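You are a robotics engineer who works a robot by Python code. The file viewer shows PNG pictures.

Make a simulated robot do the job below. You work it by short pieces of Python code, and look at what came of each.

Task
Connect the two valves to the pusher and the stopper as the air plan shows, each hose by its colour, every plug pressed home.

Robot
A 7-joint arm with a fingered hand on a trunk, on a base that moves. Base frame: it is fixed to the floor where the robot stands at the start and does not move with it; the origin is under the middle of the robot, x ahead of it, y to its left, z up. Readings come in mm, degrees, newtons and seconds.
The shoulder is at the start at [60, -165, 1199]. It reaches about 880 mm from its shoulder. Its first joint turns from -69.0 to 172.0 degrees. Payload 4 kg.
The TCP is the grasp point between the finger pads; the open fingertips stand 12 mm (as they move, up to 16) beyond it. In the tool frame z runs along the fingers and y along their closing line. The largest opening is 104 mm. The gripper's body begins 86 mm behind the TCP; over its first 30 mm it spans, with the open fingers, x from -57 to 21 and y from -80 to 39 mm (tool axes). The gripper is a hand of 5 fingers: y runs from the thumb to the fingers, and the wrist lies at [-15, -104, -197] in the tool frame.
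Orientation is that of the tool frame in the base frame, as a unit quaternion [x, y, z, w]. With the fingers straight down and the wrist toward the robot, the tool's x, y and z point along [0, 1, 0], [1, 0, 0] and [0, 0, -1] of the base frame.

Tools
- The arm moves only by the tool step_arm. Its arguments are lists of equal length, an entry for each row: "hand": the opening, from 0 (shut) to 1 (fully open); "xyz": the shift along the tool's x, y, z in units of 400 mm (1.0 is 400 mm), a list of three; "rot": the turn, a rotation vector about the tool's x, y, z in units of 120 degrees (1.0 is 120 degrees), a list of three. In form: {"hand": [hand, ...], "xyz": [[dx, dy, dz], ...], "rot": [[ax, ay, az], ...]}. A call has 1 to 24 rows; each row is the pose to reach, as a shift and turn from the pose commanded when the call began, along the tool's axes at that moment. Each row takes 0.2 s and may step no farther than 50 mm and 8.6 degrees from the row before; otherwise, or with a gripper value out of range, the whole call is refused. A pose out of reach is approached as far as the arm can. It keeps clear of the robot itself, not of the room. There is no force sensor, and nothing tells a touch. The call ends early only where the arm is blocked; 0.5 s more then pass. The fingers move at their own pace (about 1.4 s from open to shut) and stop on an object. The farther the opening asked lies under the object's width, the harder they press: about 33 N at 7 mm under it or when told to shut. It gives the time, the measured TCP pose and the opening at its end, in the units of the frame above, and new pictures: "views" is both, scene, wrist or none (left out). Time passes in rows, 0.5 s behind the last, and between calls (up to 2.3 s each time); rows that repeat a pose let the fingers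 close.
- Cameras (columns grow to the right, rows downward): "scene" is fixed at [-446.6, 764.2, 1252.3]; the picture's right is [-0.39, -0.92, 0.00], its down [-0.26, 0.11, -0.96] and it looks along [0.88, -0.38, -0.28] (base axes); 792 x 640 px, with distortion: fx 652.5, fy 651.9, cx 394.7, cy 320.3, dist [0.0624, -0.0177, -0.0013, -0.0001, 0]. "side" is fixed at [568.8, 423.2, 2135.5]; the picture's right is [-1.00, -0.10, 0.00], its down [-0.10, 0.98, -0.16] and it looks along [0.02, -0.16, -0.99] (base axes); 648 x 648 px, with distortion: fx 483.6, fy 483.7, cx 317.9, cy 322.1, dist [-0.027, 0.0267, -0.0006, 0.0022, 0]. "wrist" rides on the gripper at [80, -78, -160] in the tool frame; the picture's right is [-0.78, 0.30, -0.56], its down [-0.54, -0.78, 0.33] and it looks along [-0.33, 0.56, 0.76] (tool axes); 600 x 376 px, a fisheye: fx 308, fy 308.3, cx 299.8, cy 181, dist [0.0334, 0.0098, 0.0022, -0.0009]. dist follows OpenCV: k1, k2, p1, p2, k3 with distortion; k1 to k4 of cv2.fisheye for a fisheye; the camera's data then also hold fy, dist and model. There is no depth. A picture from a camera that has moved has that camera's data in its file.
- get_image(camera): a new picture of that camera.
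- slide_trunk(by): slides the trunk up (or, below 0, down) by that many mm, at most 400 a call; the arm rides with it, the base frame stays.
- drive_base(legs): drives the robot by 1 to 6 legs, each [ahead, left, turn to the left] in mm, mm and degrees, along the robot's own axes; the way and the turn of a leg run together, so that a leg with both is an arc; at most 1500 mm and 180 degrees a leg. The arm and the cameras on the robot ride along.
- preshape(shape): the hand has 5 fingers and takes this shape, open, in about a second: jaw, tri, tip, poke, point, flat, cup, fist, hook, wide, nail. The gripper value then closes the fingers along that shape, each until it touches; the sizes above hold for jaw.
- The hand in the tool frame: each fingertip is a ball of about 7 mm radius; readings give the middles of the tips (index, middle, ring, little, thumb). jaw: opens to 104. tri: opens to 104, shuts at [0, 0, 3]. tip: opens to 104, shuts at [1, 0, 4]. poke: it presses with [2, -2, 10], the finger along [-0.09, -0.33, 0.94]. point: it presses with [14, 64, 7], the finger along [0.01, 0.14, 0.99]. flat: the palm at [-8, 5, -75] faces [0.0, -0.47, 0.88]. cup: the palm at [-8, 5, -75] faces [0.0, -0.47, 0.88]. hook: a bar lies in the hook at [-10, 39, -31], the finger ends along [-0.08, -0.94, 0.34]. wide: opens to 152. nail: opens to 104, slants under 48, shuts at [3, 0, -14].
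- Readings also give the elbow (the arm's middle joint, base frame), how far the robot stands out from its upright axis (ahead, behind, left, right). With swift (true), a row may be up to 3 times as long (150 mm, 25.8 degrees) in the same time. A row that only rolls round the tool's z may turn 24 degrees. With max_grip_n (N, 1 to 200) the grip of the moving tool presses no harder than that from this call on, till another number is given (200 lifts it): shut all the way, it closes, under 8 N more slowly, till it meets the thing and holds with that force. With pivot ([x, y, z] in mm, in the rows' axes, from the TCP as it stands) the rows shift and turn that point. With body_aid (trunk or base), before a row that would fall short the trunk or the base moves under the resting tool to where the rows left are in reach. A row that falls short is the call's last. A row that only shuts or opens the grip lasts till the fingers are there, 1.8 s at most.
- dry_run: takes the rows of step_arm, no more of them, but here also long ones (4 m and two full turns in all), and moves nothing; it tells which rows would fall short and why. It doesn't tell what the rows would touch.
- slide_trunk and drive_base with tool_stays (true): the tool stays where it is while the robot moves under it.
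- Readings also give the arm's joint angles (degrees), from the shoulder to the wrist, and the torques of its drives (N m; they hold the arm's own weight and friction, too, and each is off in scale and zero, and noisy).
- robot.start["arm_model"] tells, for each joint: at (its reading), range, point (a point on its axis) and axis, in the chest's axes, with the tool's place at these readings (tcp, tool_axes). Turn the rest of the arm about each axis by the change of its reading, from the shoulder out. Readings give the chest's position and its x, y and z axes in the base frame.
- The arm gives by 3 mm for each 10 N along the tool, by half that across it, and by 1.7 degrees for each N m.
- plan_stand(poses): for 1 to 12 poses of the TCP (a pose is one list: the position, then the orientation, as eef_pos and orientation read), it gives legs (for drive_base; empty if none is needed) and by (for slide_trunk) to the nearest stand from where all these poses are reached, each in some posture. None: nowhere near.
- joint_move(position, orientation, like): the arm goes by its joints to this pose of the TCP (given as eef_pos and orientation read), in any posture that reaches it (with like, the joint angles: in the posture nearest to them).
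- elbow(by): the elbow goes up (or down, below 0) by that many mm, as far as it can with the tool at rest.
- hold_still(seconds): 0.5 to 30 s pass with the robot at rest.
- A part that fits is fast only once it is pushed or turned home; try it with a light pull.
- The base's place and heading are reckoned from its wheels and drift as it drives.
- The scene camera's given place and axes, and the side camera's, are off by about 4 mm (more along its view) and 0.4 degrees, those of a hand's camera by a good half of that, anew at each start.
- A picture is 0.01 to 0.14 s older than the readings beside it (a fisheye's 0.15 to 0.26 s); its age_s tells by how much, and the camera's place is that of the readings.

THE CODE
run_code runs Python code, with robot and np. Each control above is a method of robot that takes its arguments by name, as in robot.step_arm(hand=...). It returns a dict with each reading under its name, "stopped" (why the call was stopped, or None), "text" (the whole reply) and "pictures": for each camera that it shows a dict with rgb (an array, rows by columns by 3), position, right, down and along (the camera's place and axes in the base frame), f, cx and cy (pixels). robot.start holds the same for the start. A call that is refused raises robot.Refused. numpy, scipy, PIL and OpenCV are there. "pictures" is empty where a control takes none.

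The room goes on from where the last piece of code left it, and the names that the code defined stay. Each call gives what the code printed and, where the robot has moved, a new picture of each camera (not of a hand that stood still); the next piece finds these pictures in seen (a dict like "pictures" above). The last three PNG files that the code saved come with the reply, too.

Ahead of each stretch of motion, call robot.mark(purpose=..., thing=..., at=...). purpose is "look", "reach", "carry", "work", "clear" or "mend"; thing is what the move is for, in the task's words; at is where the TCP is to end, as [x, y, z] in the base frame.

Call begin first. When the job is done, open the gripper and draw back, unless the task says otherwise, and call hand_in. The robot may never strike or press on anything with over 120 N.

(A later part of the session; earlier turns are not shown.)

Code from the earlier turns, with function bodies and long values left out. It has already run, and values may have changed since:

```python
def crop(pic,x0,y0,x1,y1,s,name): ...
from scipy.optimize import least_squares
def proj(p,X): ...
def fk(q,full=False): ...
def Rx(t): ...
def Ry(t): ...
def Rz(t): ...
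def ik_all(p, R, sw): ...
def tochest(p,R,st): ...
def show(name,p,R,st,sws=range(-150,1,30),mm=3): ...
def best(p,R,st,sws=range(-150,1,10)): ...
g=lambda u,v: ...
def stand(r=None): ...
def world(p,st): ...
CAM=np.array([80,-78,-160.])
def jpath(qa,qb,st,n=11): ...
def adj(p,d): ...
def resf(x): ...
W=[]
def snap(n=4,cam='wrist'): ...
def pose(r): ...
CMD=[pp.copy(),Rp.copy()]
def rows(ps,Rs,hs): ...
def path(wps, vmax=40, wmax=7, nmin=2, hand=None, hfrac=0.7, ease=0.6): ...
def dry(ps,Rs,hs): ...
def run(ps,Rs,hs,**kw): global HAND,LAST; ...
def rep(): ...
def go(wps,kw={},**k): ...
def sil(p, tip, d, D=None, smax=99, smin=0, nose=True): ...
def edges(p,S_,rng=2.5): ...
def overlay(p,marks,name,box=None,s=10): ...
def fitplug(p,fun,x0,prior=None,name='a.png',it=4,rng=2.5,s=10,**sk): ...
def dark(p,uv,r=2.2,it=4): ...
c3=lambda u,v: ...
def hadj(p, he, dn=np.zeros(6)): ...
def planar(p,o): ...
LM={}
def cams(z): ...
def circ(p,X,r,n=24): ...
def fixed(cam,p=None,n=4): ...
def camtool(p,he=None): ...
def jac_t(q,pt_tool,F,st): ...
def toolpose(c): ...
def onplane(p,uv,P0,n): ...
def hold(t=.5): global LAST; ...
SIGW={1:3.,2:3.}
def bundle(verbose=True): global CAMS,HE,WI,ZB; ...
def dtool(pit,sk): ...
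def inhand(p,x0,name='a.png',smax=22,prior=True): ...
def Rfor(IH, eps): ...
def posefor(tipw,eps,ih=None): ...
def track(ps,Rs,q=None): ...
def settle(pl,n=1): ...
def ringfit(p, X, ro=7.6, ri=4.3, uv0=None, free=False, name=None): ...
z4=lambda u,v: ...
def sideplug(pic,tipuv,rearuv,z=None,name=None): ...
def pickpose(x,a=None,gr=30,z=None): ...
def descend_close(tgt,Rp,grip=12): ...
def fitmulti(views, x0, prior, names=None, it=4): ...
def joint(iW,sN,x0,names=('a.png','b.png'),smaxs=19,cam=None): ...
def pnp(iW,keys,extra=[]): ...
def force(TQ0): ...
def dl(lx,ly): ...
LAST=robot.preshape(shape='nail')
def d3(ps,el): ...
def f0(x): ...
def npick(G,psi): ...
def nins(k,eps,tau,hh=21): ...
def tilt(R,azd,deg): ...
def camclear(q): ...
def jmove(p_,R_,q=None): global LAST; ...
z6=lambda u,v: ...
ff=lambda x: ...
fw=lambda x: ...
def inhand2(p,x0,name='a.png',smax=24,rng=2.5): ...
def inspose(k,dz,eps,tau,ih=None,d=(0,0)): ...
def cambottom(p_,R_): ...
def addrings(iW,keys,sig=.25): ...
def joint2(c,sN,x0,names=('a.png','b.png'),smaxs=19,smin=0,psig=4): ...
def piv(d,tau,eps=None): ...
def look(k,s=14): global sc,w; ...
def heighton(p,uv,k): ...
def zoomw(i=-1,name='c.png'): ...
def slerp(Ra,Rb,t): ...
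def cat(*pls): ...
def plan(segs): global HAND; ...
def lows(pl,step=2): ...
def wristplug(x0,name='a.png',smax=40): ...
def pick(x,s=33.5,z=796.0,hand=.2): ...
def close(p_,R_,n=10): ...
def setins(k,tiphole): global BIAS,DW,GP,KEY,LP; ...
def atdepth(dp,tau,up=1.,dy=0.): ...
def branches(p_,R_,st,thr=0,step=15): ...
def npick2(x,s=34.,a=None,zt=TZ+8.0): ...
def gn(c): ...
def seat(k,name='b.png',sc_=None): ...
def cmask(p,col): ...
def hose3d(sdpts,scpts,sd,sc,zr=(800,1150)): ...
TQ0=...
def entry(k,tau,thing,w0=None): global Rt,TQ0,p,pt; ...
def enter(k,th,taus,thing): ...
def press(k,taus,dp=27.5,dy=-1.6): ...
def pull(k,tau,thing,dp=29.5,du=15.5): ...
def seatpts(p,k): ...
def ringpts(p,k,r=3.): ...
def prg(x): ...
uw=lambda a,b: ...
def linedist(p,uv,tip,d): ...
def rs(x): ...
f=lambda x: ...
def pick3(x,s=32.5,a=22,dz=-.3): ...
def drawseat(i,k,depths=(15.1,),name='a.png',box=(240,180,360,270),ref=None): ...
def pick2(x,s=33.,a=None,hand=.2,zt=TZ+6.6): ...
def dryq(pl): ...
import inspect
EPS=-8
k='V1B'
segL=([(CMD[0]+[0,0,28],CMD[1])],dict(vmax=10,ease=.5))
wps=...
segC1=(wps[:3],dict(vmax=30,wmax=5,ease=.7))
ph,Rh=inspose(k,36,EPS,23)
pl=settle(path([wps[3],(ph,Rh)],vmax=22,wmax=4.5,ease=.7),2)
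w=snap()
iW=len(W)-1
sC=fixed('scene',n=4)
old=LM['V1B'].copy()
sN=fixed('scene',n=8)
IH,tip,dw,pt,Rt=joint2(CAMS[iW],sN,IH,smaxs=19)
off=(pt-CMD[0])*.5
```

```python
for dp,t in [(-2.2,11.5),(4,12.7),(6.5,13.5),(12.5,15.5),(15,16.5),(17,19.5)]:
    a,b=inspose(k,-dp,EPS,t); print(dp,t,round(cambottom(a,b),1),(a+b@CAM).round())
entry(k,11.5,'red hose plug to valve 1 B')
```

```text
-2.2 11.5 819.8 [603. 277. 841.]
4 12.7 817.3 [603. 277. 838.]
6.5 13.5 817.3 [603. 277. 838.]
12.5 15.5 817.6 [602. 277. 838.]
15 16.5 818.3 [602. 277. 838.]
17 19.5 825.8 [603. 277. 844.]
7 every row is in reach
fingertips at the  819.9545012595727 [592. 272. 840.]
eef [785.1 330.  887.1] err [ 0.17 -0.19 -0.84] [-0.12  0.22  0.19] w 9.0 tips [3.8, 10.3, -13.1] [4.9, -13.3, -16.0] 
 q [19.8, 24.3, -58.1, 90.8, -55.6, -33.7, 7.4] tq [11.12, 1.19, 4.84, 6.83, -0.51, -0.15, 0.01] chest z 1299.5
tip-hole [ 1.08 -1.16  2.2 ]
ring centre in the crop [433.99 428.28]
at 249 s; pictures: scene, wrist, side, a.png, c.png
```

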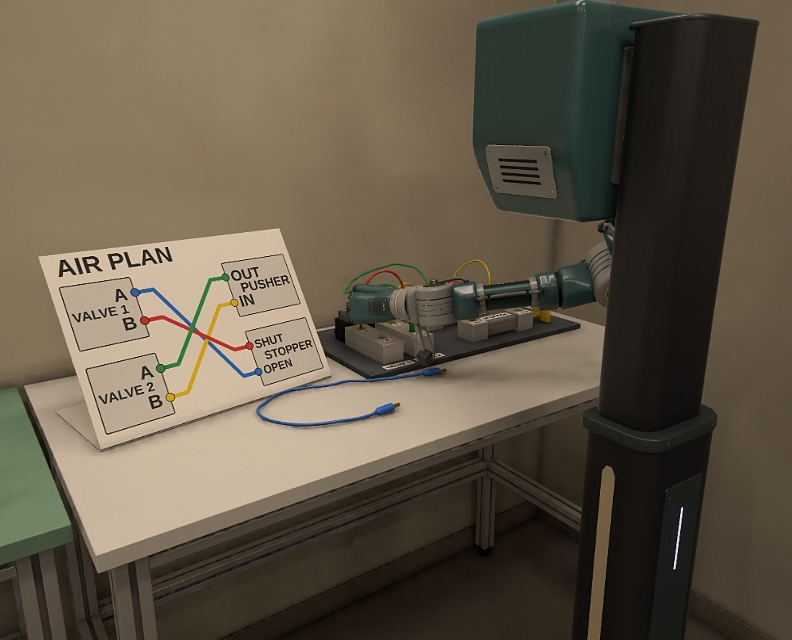

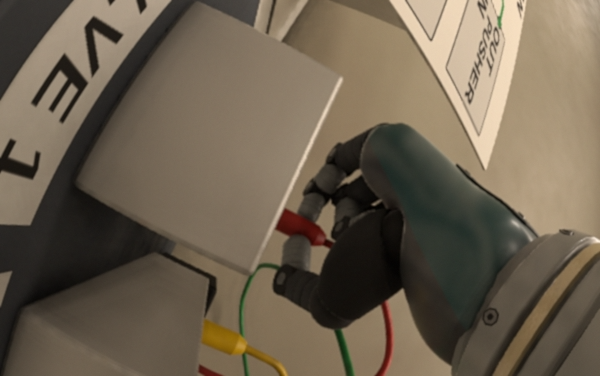

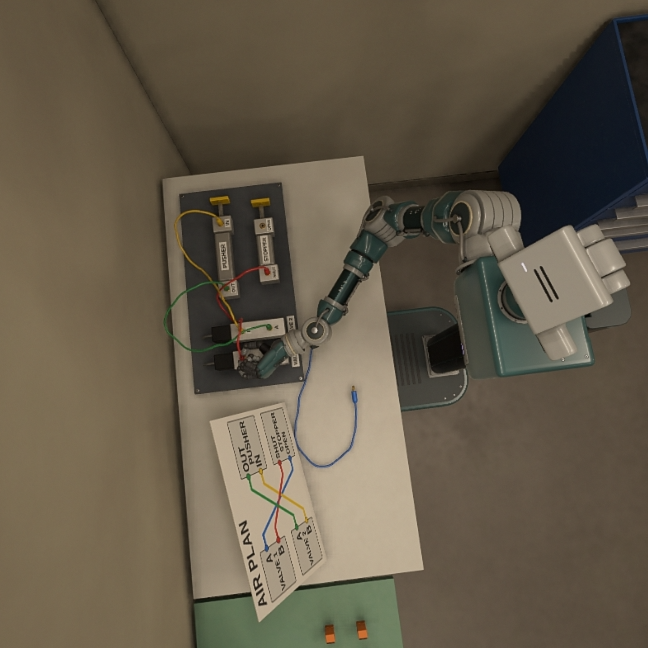

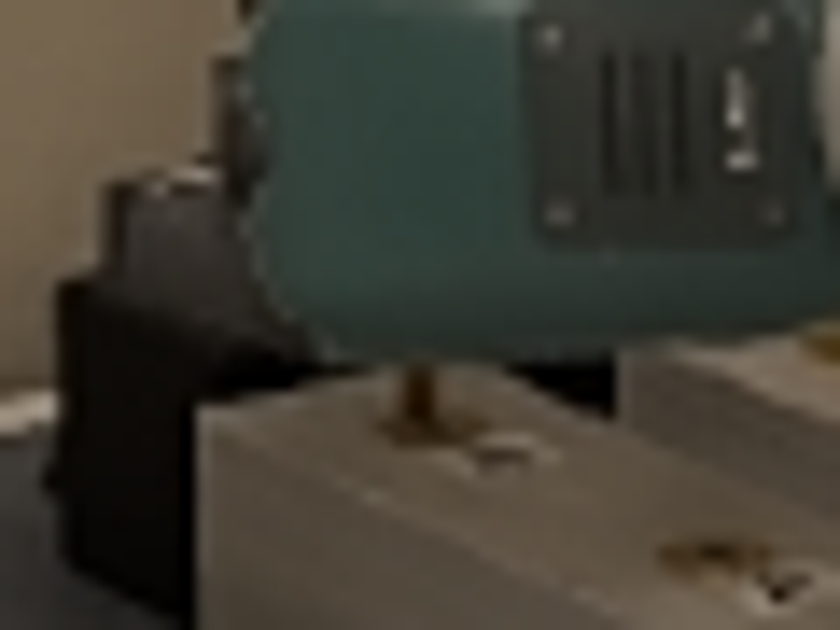

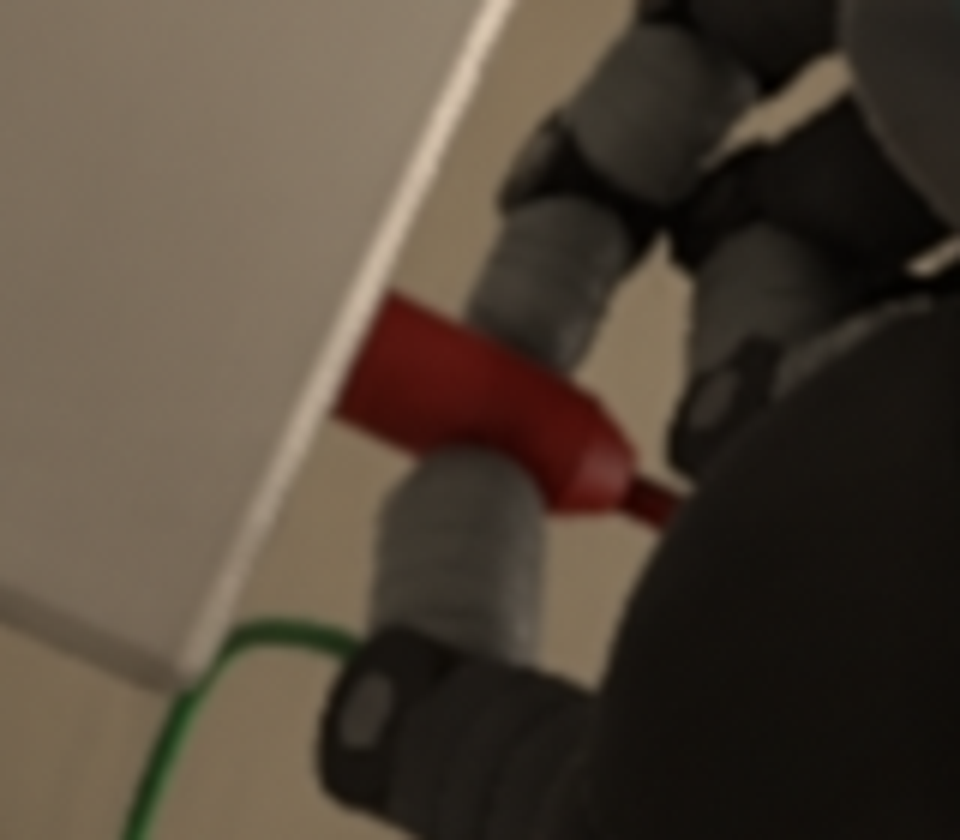

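```python
q=camtool(hadj(W[-1],HE))
X=np.array([s_[0] for s_ in sil(q,IH[:3],dtool(IH[3],IH[4]))])
overlay(q,[(proj(q,X),(255,255,255))],'a.png',box=(240,190,350,260),s=10)
q0=camtool(hadj(W[iW],HE)); overlay(q0,[(proj(q0,X),(255,255,255))],'b.png',box=(240,190,350,260),s=10)
sN=fixed('scene',n=12); u=np.ravel(proj(sN,LM[k])); g=sN['rgb'].astype(float).sum(2)
np.set_printoptions(linewidth=200)
print(u); print(np.arange(int(u[0])-6,int(u[0])+7)); print(g[int(u[1])-6:int(u[1])+4,int(u[0])-6:int(u[0])+7].round())
```

```text
[361.5  328.09]
[355 356 357 358 359 360 361 362 363 364 365 366 367]
[[124. 129. 128. 128. 127. 129. 126. 122. 122. 121. 118. 123. 129.]
 [153. 140. 133. 131. 124. 141. 145. 137. 130. 133. 117. 107. 105.]
 [ 51.  94. 146. 206. 178. 103. 107. 186. 223. 221. 204. 183.  72.]
 [233. 242. 256. 266. 197.  70.  73. 204. 236. 227. 232. 251. 251.]
 [226. 215. 213. 239. 169.  59.  61. 193. 233. 227. 225. 231. 234.]
 [219. 212. 198. 206. 144.  47.  48. 165. 174. 183. 208. 233. 225.]
 [216. 216. 186. 131. 115. 107.  73. 101. 152. 141. 152. 213. 225.]
 [215. 214. 204. 196. 125. 121. 121. 118. 128. 162. 244. 297. 312.]
 [211. 218. 222. 226. 223. 227. 239. 271. 273. 209. 148. 135. 153.]
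 [214. 218. 216. 217. 230. 234. 231. 248. 273. 294. 196. 217. 248.]]
at 249 s; pictures: a.png, b.png
```

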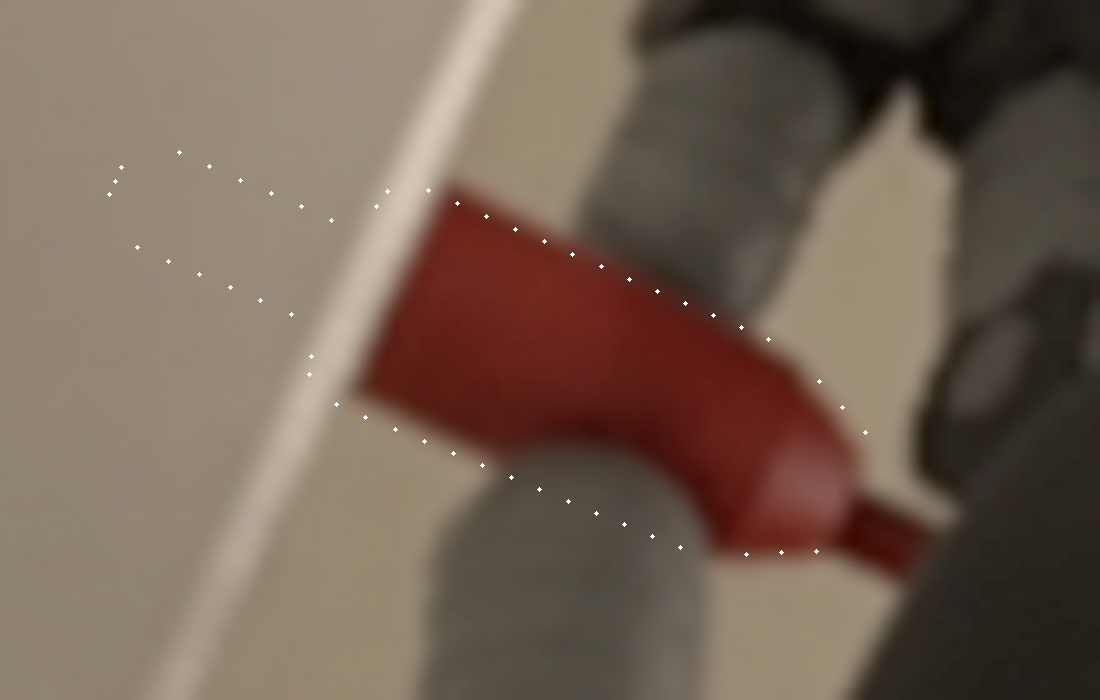

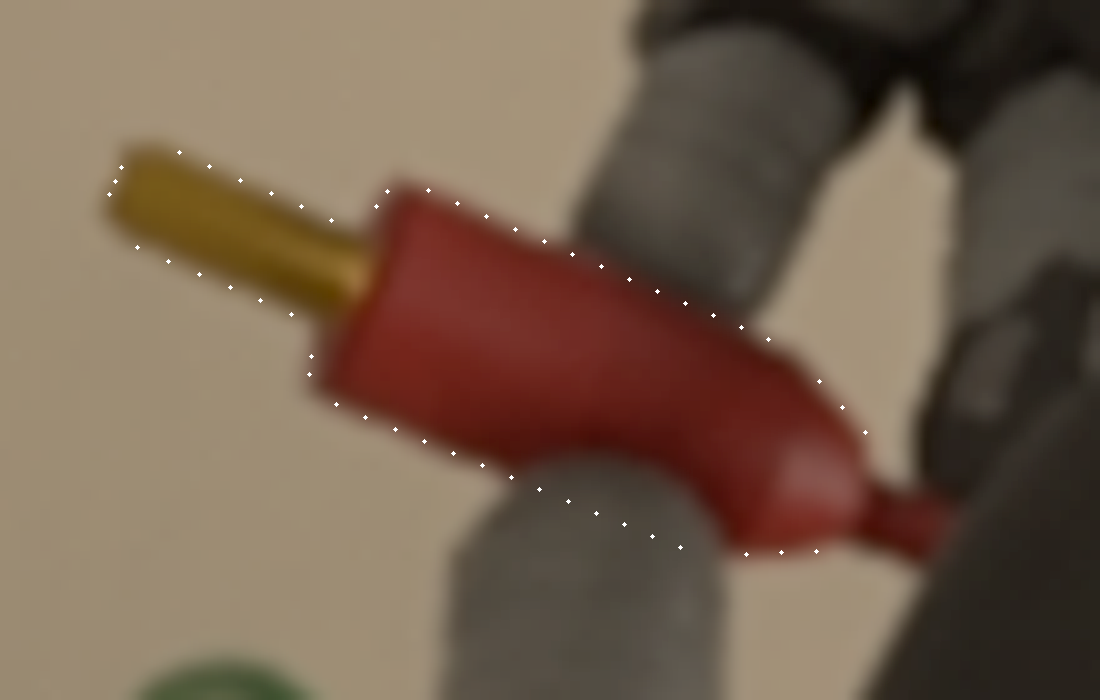

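```python
def bodyfit(q,x0,name=None,s0=18.5,sthumb=26.):
    x0=np.array(x0,float); x=x0.copy()
    def S_(x):
        d=dtool(x[3],x[4]); out=[]
        for X,n,tag in sil(q,x[:3],d,nose=False):
            if tag=='f': continue
            s=(x[:3]-X)@d
            if s<s0: continue
            if n[1]<0 and sthumb<s<42: continue
            out.append((X,n,tag))
        return out
    for i in range(4):
        E,nn,Wt=edges(q,S_(x),3. if i<2 else 1.8)
        def rs(x):
            X=np.array([s_[0] for s_ in S_(x)]); d=dtool(x[3],x[4]); g=x[:3]-d*(x[0]-2.8)/d[0]; d0=dtool(x0[3],x0[4]); g0=x0[:3]-d0*(x0[0]-2.8)/d0[0]
            return np.r_[((proj(q,X)-E)*nn).sum(1)*Wt/.3,(g[1]-g0[1])/.6,(g[2]-g0[2])/.6,(x[3]-x0[3])/1.5,(x[0]-x0[0])/1.5]
        x=least_squares(rs,x,loss='cauchy').x
    if name: overlay(q,[(proj(q,np.array([s_[0] for s_ in sil(q,x[:3],dtool(x[3],x[4]))])),(255,255,255)),(E[Wt>.2],(255,0,255))],name,box=(240,190,350,260),s=10)
    return x
xa=bodyfit(q0,IH,'b.png'); xb=bodyfit(q,IH,'a.png'); print(IH,xa,xb,xb-xa)
IH1=IH+(xb-xa); pt,Rt=toolpose(hadj(W[-1],HE)); print('by camera',pt+Rt@IH1[:3]-LM[k],'by command',CMD[0]+off*2+CMD[1]@IH1[:3]-LM[k],'by reading',pose(LAST)[0]+pose(LAST)[1]@IH1[:3]-LM[k])
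print(sN['right'])
g0=sC['rgb'].astype(float).sum(2); print(g0[int(u[1])-3:int(u[1])+4,int(u[0])-6:int(u[0])+7].round())
```

```text
[35.5  -2.78 -8.85 10.6  -3.32] [36.26 -2.87 -9.01 10.57 -3.05] [35.31 -0.9  -9.09 10.28 -0.28] [-0.94  1.97 -0.09 -0.3   2.77]
by camera [1.45 0.78 3.14] by command [0.3  2.07 2.96] by reading [0.5  1.49 2.54]
[-0.39 -0.92  0.  ]
[[169. 183. 183. 210. 220. 217. 212. 219. 220. 218. 227. 243. 252.]
 [210. 206. 205. 211. 225. 223. 224. 226. 218. 223. 221. 225. 239.]
 [214. 215. 217. 199. 174. 194. 191. 205. 178. 187. 207. 228. 234.]
 [222. 221. 200. 144. 113. 162. 119. 129. 171. 148. 144. 207. 226.]
 [242. 238. 237. 232. 156. 149. 118. 118. 132. 180. 314. 381. 423.]
 [238. 251. 264. 271. 267. 272. 306. 408. 421. 330. 236. 213. 234.]
 [248. 255. 264. 264. 268. 266. 270. 322. 390. 454. 299. 307. 333.]]
at 249 s; pictures: b.png, a.png
```

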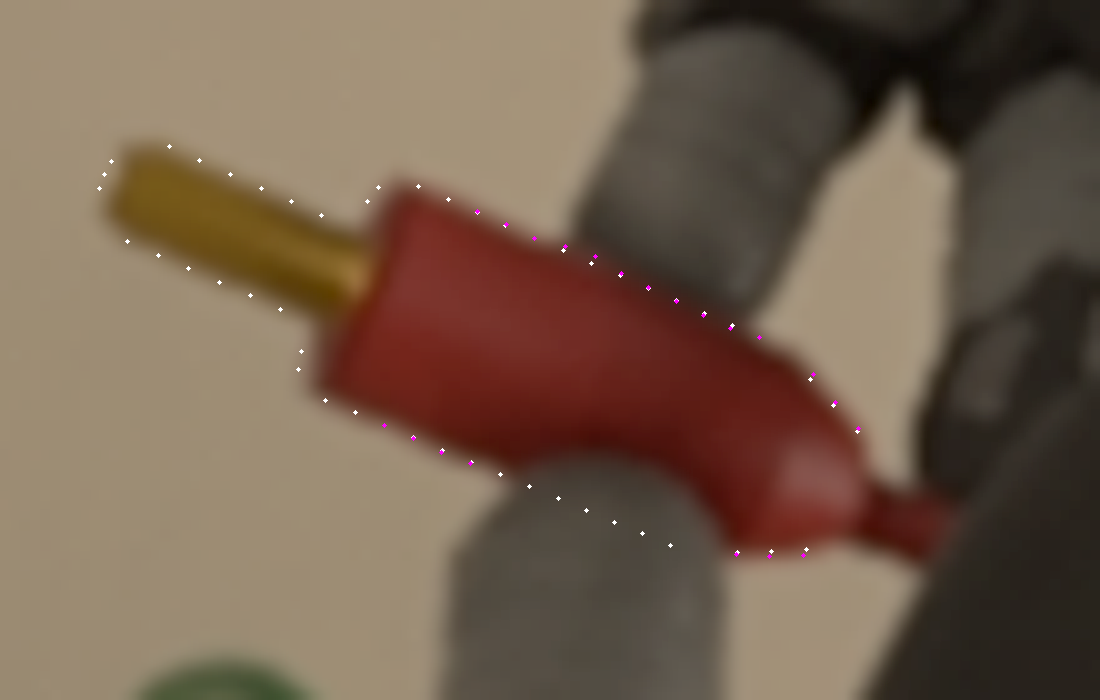

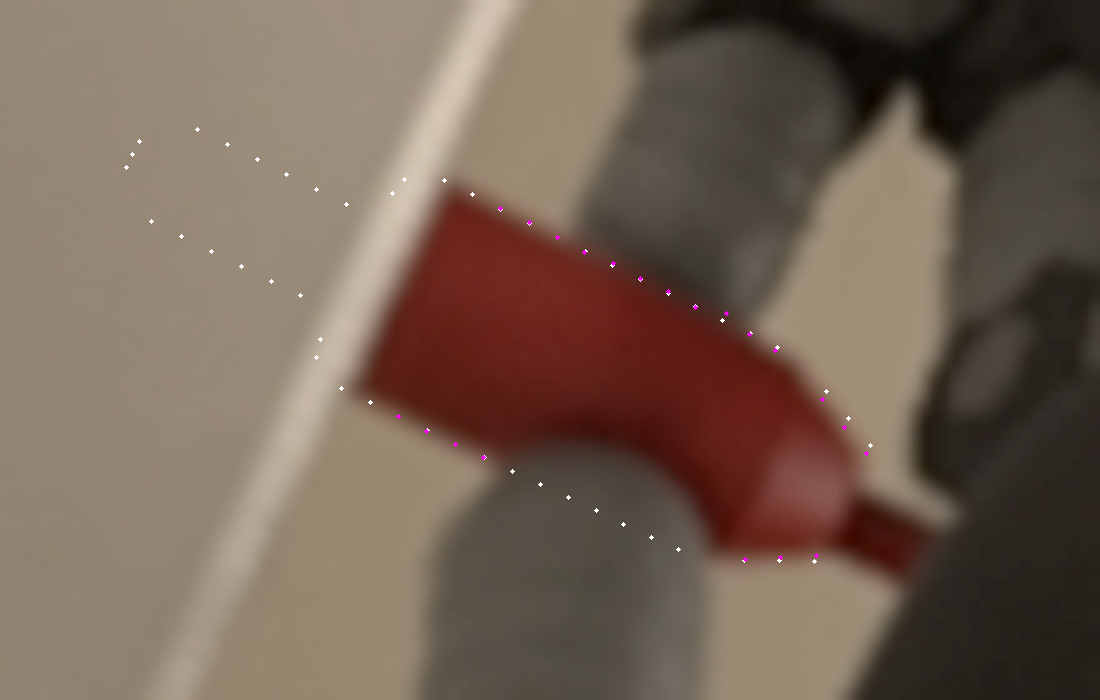

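```python
IH=np.array([35.9,-.7,-8.9,10.5,-.5]); setins(k,[.8,1.8,1.9]); t=11.6
robot.mark(purpose='work',thing='red hose plug into valve 1 B',at=atdepth(15,17)[0].round().tolist())
run(*settle(path([atdepth(-1.2,t,0)],vmax=2,ease=.2),1)); look(k)
sN=fixed('scene',n=12); g=sN['rgb'].astype(float).sum(2); print(g[int(u[1])-6:int(u[1])+3,int(u[0])-6:int(u[0])+7].round())
q=camtool(hadj(W[-1],HE)); xb2=bodyfit(q,IH,'b.png'); print(xb2-xb); pt,Rt=toolpose(hadj(W[-1],HE)); print('by camera',pt+Rt@IH[:3]-LM[k],'by reading',pose(LAST)[0]+pose(LAST)[1]@IH[:3]-LM[k],force(TQ0))
```

```text
L 33.6649836577753 GP [  2.8   -0.41 -15.03] bias [-0.55  0.13  0.1 ] lean [-1.06 -0.36]
eef [785.6 327.6 888. ] err [ 1.47 -0.79  0.79] [-0.13  0.12  0.19] w 8.9 tips [3.8, 10.3, -13.1] [3.7, -11.8, -15.5] 
 q [19.5, 24.6, -58.0, 91.1, -55.6, -33.7, 7.4] tq [11.04, 0.83, 4.78, 6.41, -0.58, -0.08, 0.02] chest z 1299.5
[[186. 125. 130. 128. 129. 123. 125. 124. 121. 119. 120. 123. 126.]
 [213. 139. 140. 131. 128. 128. 136. 140. 121. 130. 116. 111. 108.]
 [ 50.  85. 147. 197. 234. 221. 110. 107. 156. 210. 194. 174.  74.]
 [223. 243. 261. 257. 268. 252.  83.  78. 172. 229. 220. 226. 229.]
 [226. 208. 221. 230. 245. 237.  65.  65. 152. 221. 214. 213. 225.]
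 [219. 219. 221. 200. 173. 186.  63.  52. 133. 179. 186. 213. 215.]
 [222. 224. 202. 129.  92. 124.  71.  77. 133. 128. 137. 201. 220.]
 [221. 218. 221. 206. 136. 130. 125. 134. 132. 153. 236. 272. 283.]
 [213. 221. 227. 230. 227. 231. 235. 261. 261. 198. 143. 129. 146.]]
[ 0.63  0.38  0.07 -0.09  0.78]
Traceback (most recent call last):
  File "code171", line 5, in <module>
    q=camtool(hadj(W[-1],HE)); xb2=bodyfit(q,IH,'b.png'); print(xb2-xb); pt,Rt=toolpose(hadj(W[-1],HE)); print('by camera',pt+Rt@IH[:3]-LM[k],'by reading',pose(LAST)[0]+pose(LAST)[1]@IH[:3]-LM[k],force(TQ0))
                                                                                                                                                                                                    ~~~~~^^^^^
  File "code46", line 7, in force
    J=np.array([jac_t(LAST['joint angles'],[1,0,3.5],F,stand()) for F in np.eye(3)]).T
                ~~~~~^^^^^^^^^^^^^^^^^^^^^^^^^^^^^^^^^^^^^^^^^^
  File "code19", line 8, in jac_t
    p_,R_,ps,axs=fk(q,True); X=p_+R_@np.array(pt_tool); Fc=Rz(np.radians(st[2])).T@np.array(F,float)
                 ~~^^^^^^^^
  File "code4", line 19, in fk
    Ri=rod(AX[i],np.radians(q[i]-q0[i])); t=R@(PT[i]-Ri@PT[i])+t; R=R@Ri
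                                 ~~^^^
KeyError: 0
at 250 s; pictures: scene, wrist, side, a.png, c.png, b.png
```

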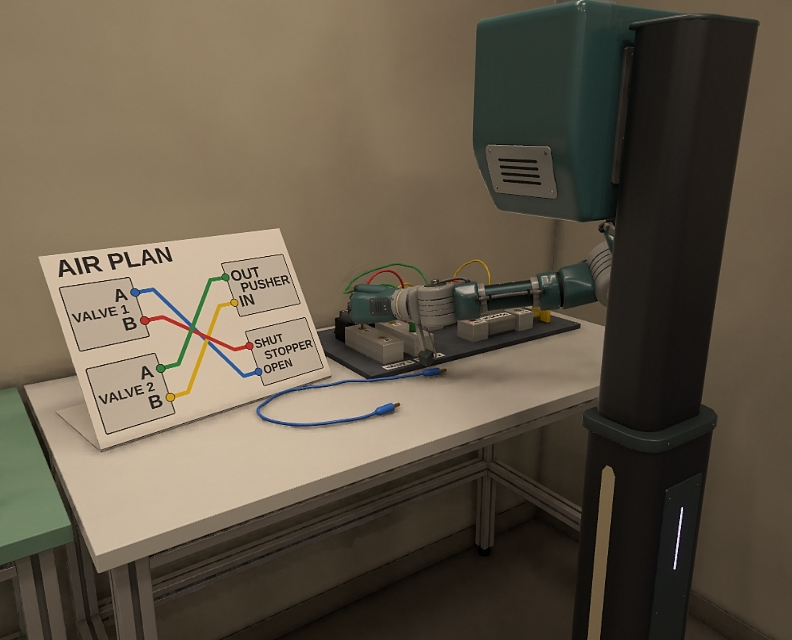

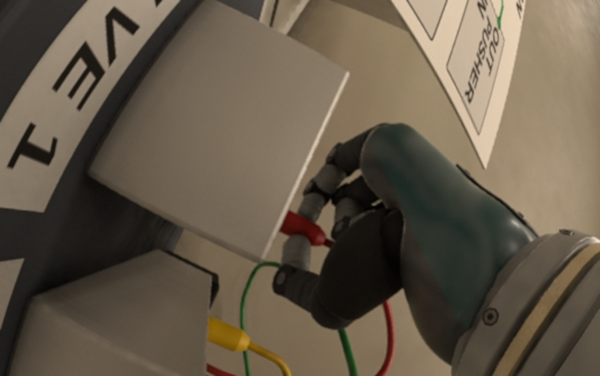

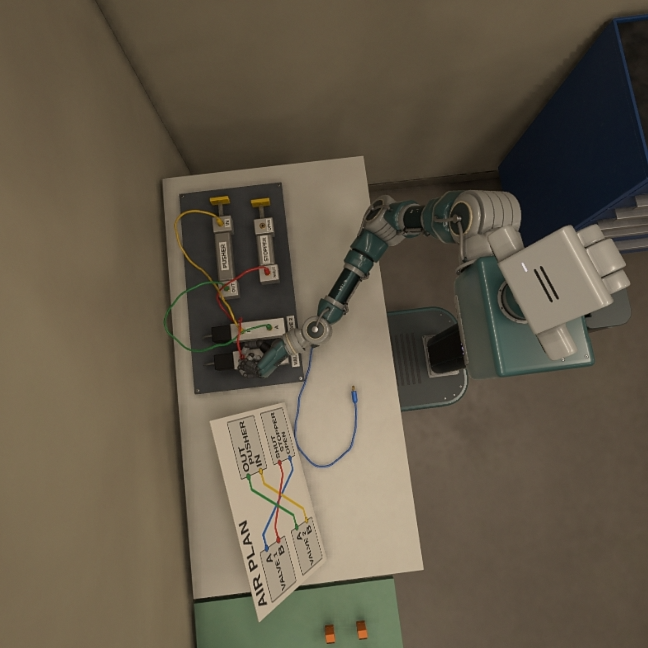

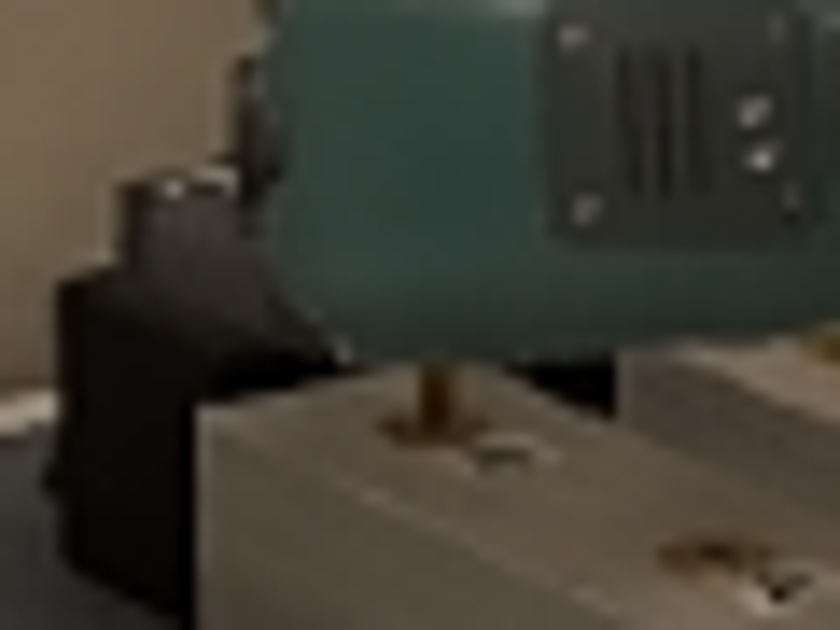

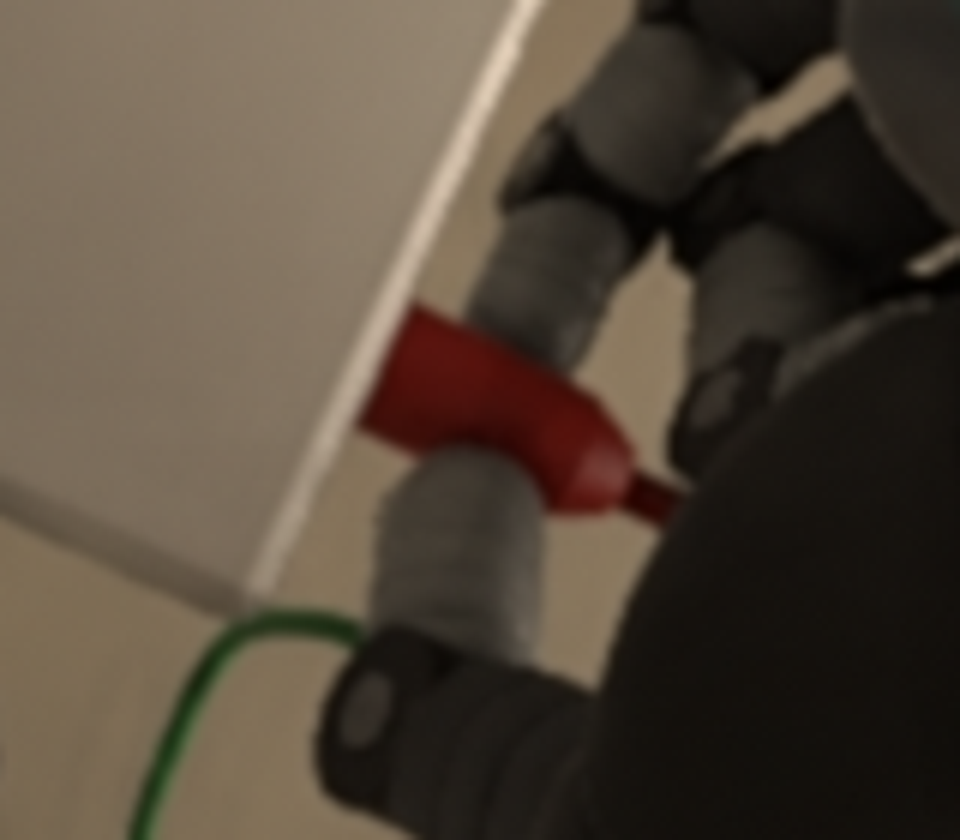

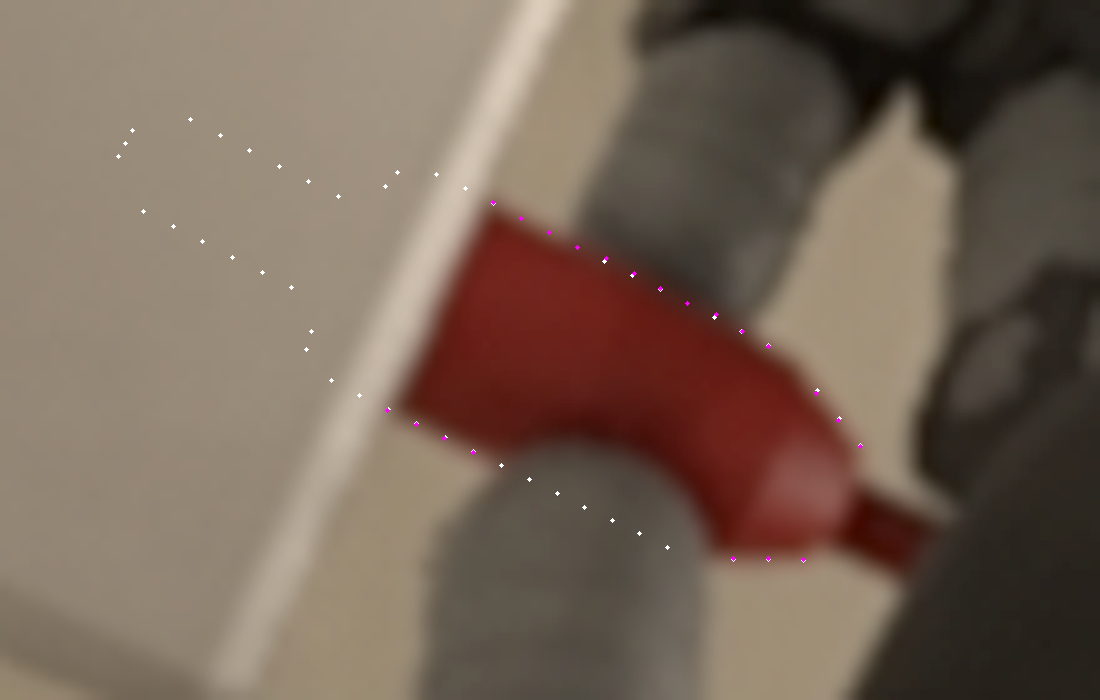

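```python
am=robot.start['arm_model']; print(am if len(str(am))<1500 else str(am)[:1500]); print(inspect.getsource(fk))
```

```text
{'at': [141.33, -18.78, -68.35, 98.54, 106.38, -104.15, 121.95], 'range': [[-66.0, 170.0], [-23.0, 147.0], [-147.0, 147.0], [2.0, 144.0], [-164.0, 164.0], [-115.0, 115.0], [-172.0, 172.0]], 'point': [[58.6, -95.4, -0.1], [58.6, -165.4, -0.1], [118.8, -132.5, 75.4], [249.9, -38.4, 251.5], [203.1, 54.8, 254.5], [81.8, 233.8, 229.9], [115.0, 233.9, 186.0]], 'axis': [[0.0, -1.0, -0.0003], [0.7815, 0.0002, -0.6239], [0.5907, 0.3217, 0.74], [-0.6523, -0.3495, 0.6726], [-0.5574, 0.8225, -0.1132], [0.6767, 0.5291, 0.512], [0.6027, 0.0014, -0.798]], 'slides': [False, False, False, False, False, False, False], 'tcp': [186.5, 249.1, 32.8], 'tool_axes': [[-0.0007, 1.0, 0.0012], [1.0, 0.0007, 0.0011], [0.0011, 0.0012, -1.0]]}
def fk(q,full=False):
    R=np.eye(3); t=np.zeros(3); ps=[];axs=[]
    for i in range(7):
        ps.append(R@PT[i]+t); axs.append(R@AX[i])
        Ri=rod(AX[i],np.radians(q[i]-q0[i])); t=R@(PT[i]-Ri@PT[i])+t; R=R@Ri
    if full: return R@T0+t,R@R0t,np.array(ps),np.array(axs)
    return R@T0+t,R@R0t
at 250 s; pictures: none, as the robot has not moved
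```

```python
q0=np.array(am['at'],float)
print('fk check',world(*fk(LAST['joint angles']),stand())[0] if 'world' in globals() else None, LAST['eef_pos'])
print('by camera',pt+Rt@IH[:3]-LM[k],force(TQ0))
run(*settle(path([atdepth(4,t+1.4,0),atdepth(6.5,t+2.3,.6)],vmax=2,ease=.2),2)); print(force(TQ0),cambottom(*pose(LAST)))
look(k); drawseat(-1,k,(15.1,5),'b.png')
```

```text
Traceback (most recent call last):
  File "code173", line 2, in <module>
    print('fk check',world(*fk(LAST['joint angles']),stand())[0] if 'world' in globals() else None, LAST['eef_pos'])
                     ~~~~~^^^^^^^^^^^^^^^^^^^^^^^^^^^^^^^^^^^
TypeError: world() takes 2 positional arguments but 3 were given
at 250 s; pictures: none, as the robot has not moved
```

```python
print('fk check',world(LAST['joint angles'],stand())[0], LAST['eef_pos'])
print('by camera',pt+Rt@IH[:3]-LM[k],force(TQ0))
run(*settle(path([atdepth(4,t+1.4,0),atdepth(6.5,t+2.3,.6)],vmax=2,ease=.2),2)); print(force(TQ0),cambottom(*pose(LAST)))
look(k); drawseat(-1,k,(15.1,6),'b.png')
```

```text
Traceback (most recent call last):
  File "code174", line 1, in <module>
    print('fk check',world(LAST['joint angles'],stand())[0], LAST['eef_pos'])
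                     ~~~~~^^^^^^^^^^^^^^^^^^^^^^^^^^^^^^
  File "code10", line 8, in world
    def world(p,st): return Rz(np.radians(st[2]))@p+np.array([st[0],st[1],st[3]])
                            ~~~~~~~~~~~~~~~~~~~~~^~
ValueError: matmul: Input operand 1 has a mismatch in its core dimension 0, with gufunc signature (n?,k),(k,m?)->(n?,m?) (size 7 is different from 3)
at 250 s; pictures: none, as the robot has not moved
```

```python
print('fk check',world(fk(LAST['joint angles'])[0],stand()), LAST['eef_pos'])
print('by camera',pt+Rt@IH[:3]-LM[k],force(TQ0))
run(*settle(path([atdepth(4,t+1.4,0),atdepth(6.5,t+2.3,.6)],vmax=2,ease=.2),2)); print(force(TQ0),cambottom(*pose(LAST)))
look(k); drawseat(-1,k,(15.1,6),'b.png')
```

```text
fk check [785.73 326.74 889.51] [785.6, 327.6, 888.0]
by camera [-0.37 -1.68  1.49] [-0.86 -0.63  0.46]
eef [784.6 328.4 881. ] err [0.87 0.14 2.09] [ 0.17  0.1  -0.03] w 8.6 tips [3.8, 10.3, -13.1] [3.8, -12.6, -15.2] 
 q [20.0, 24.5, -58.1, 90.7, -52.2, -33.6, 6.6] tq [9.74, 1.95, 3.98, 5.11, -0.06, -0.08, 0.07] chest z 1299.0
[-1.57 -0.74  3.92] 821.390852925124
at 252 s; pictures: scene, wrist, side, a.png, c.png, b.png
```

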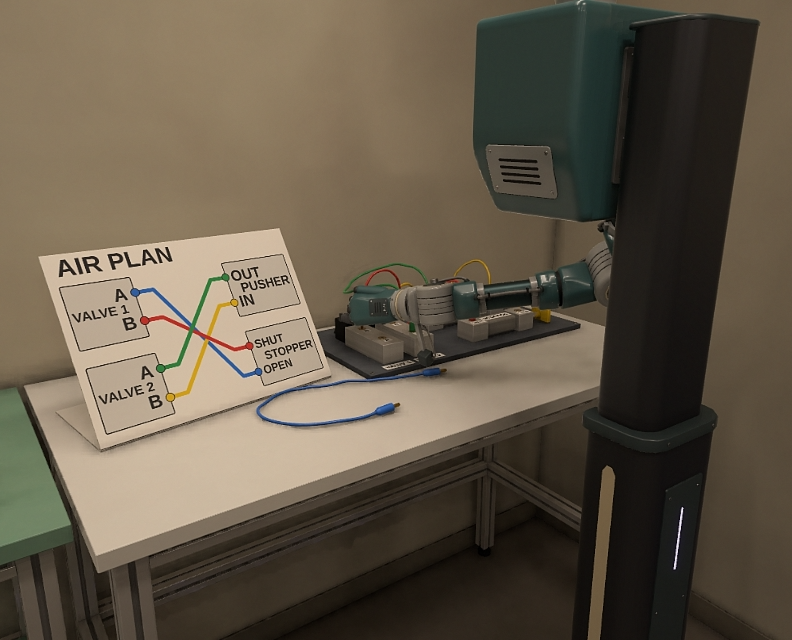

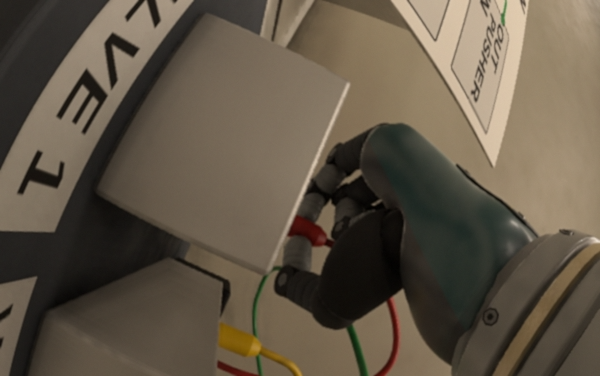

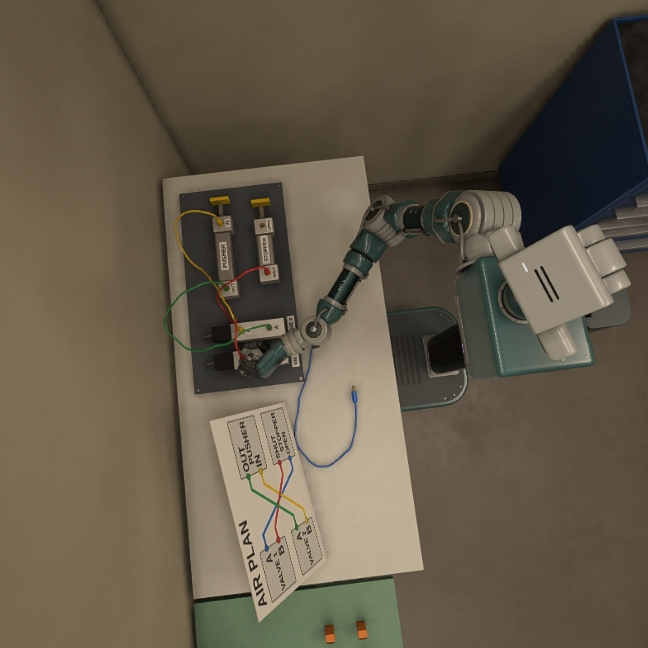

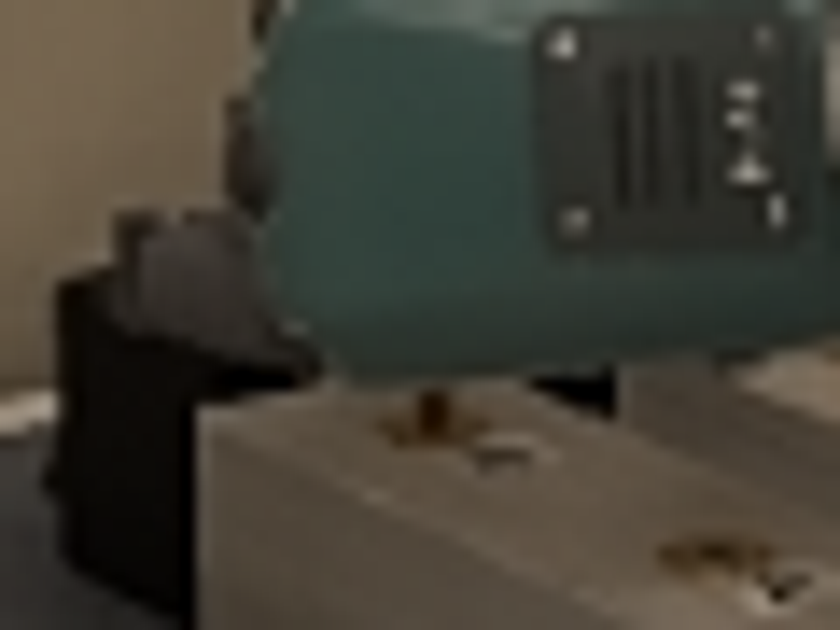

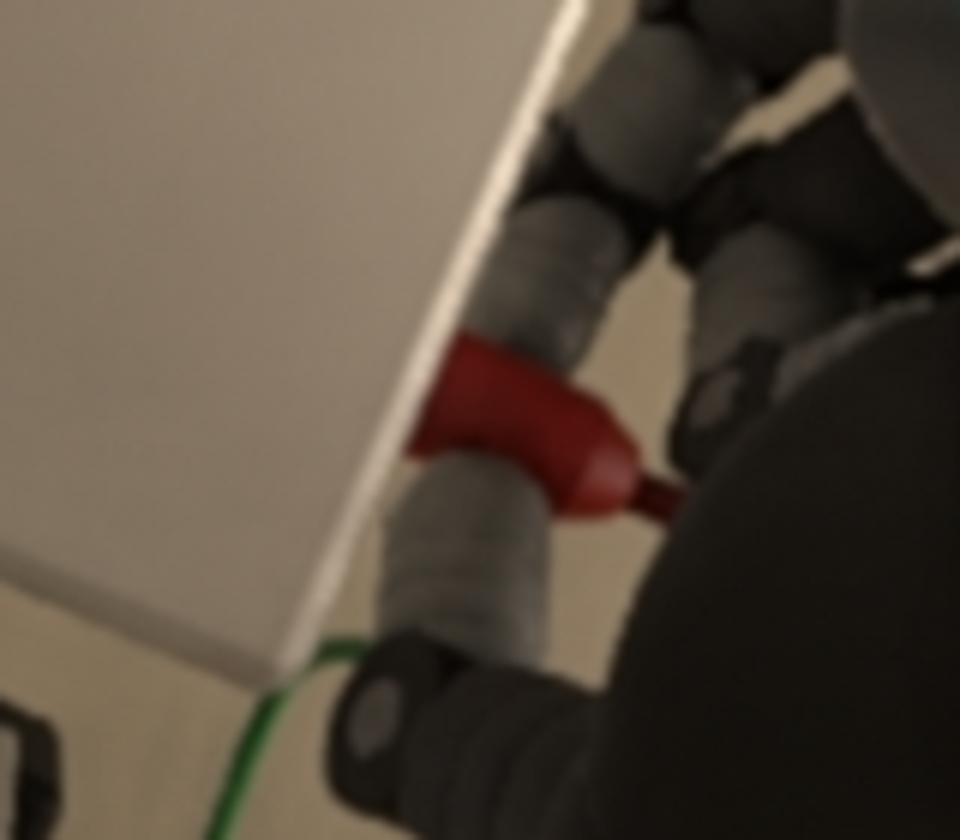

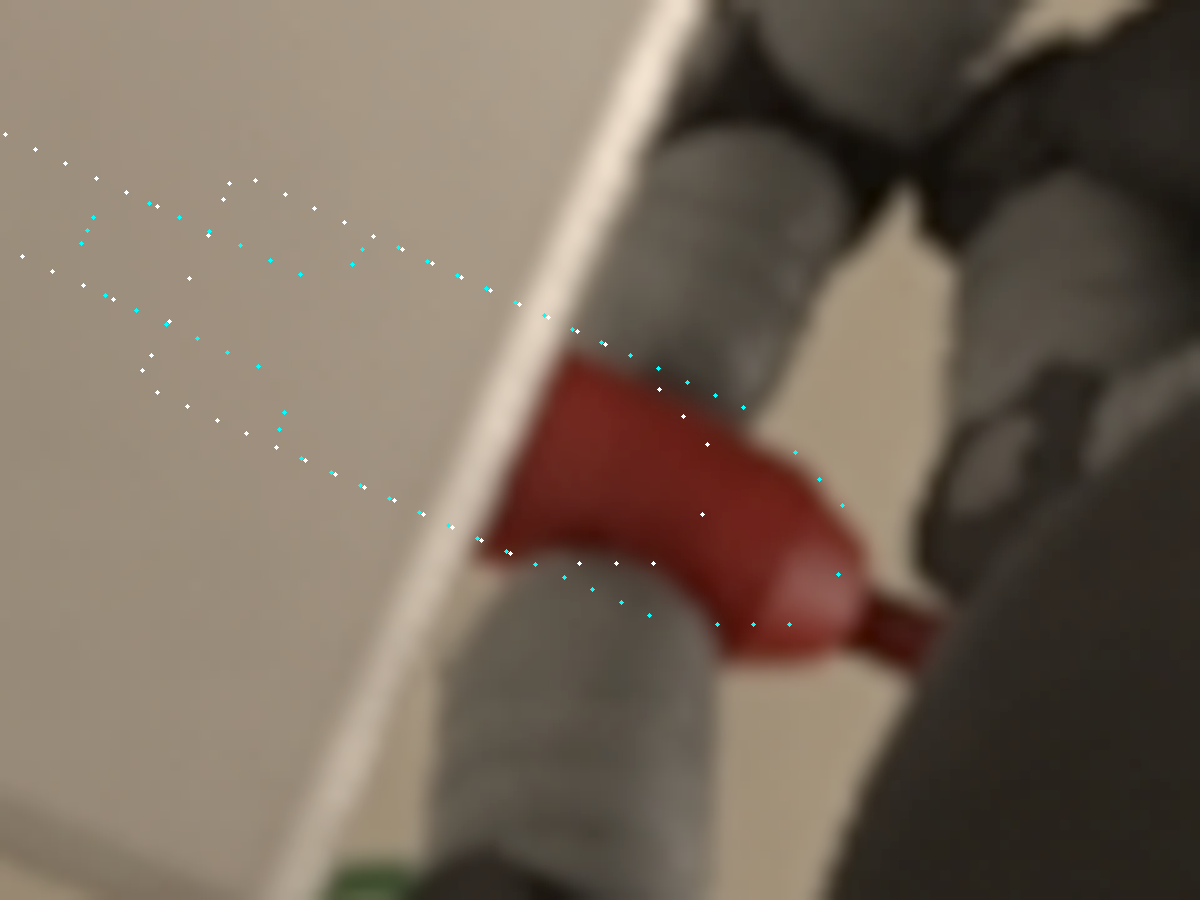

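```python
run(*settle(path([atdepth(8,t+2.7,1,-.1),atdepth(12.5,t+4.2,1,-.4)],vmax=2,ease=.2),2)); print(force(TQ0),cambottom(*pose(LAST)))
look(k); drawseat(-1,k,(15.1,9),'b.png')
```

```text
eef [784.3 328.1 875. ] err [0.91 0.31 2.6 ] [0.13 0.08 0.04] w 8.6 tips [3.8, 10.3, -13.1] [3.5, -13.5, -14.9] 
 q [20.4, 24.7, -58.5, 90.7, -49.1, -33.6, 5.5] tq [8.2, 2.79, 3.69, 4.31, 0.14, -0.19, 0.13] chest z 1299.0
[-0.78  0.16  5.45] 821.9589757567302
at 253 s; pictures: scene, wrist, side, a.png, c.png, b.png
```

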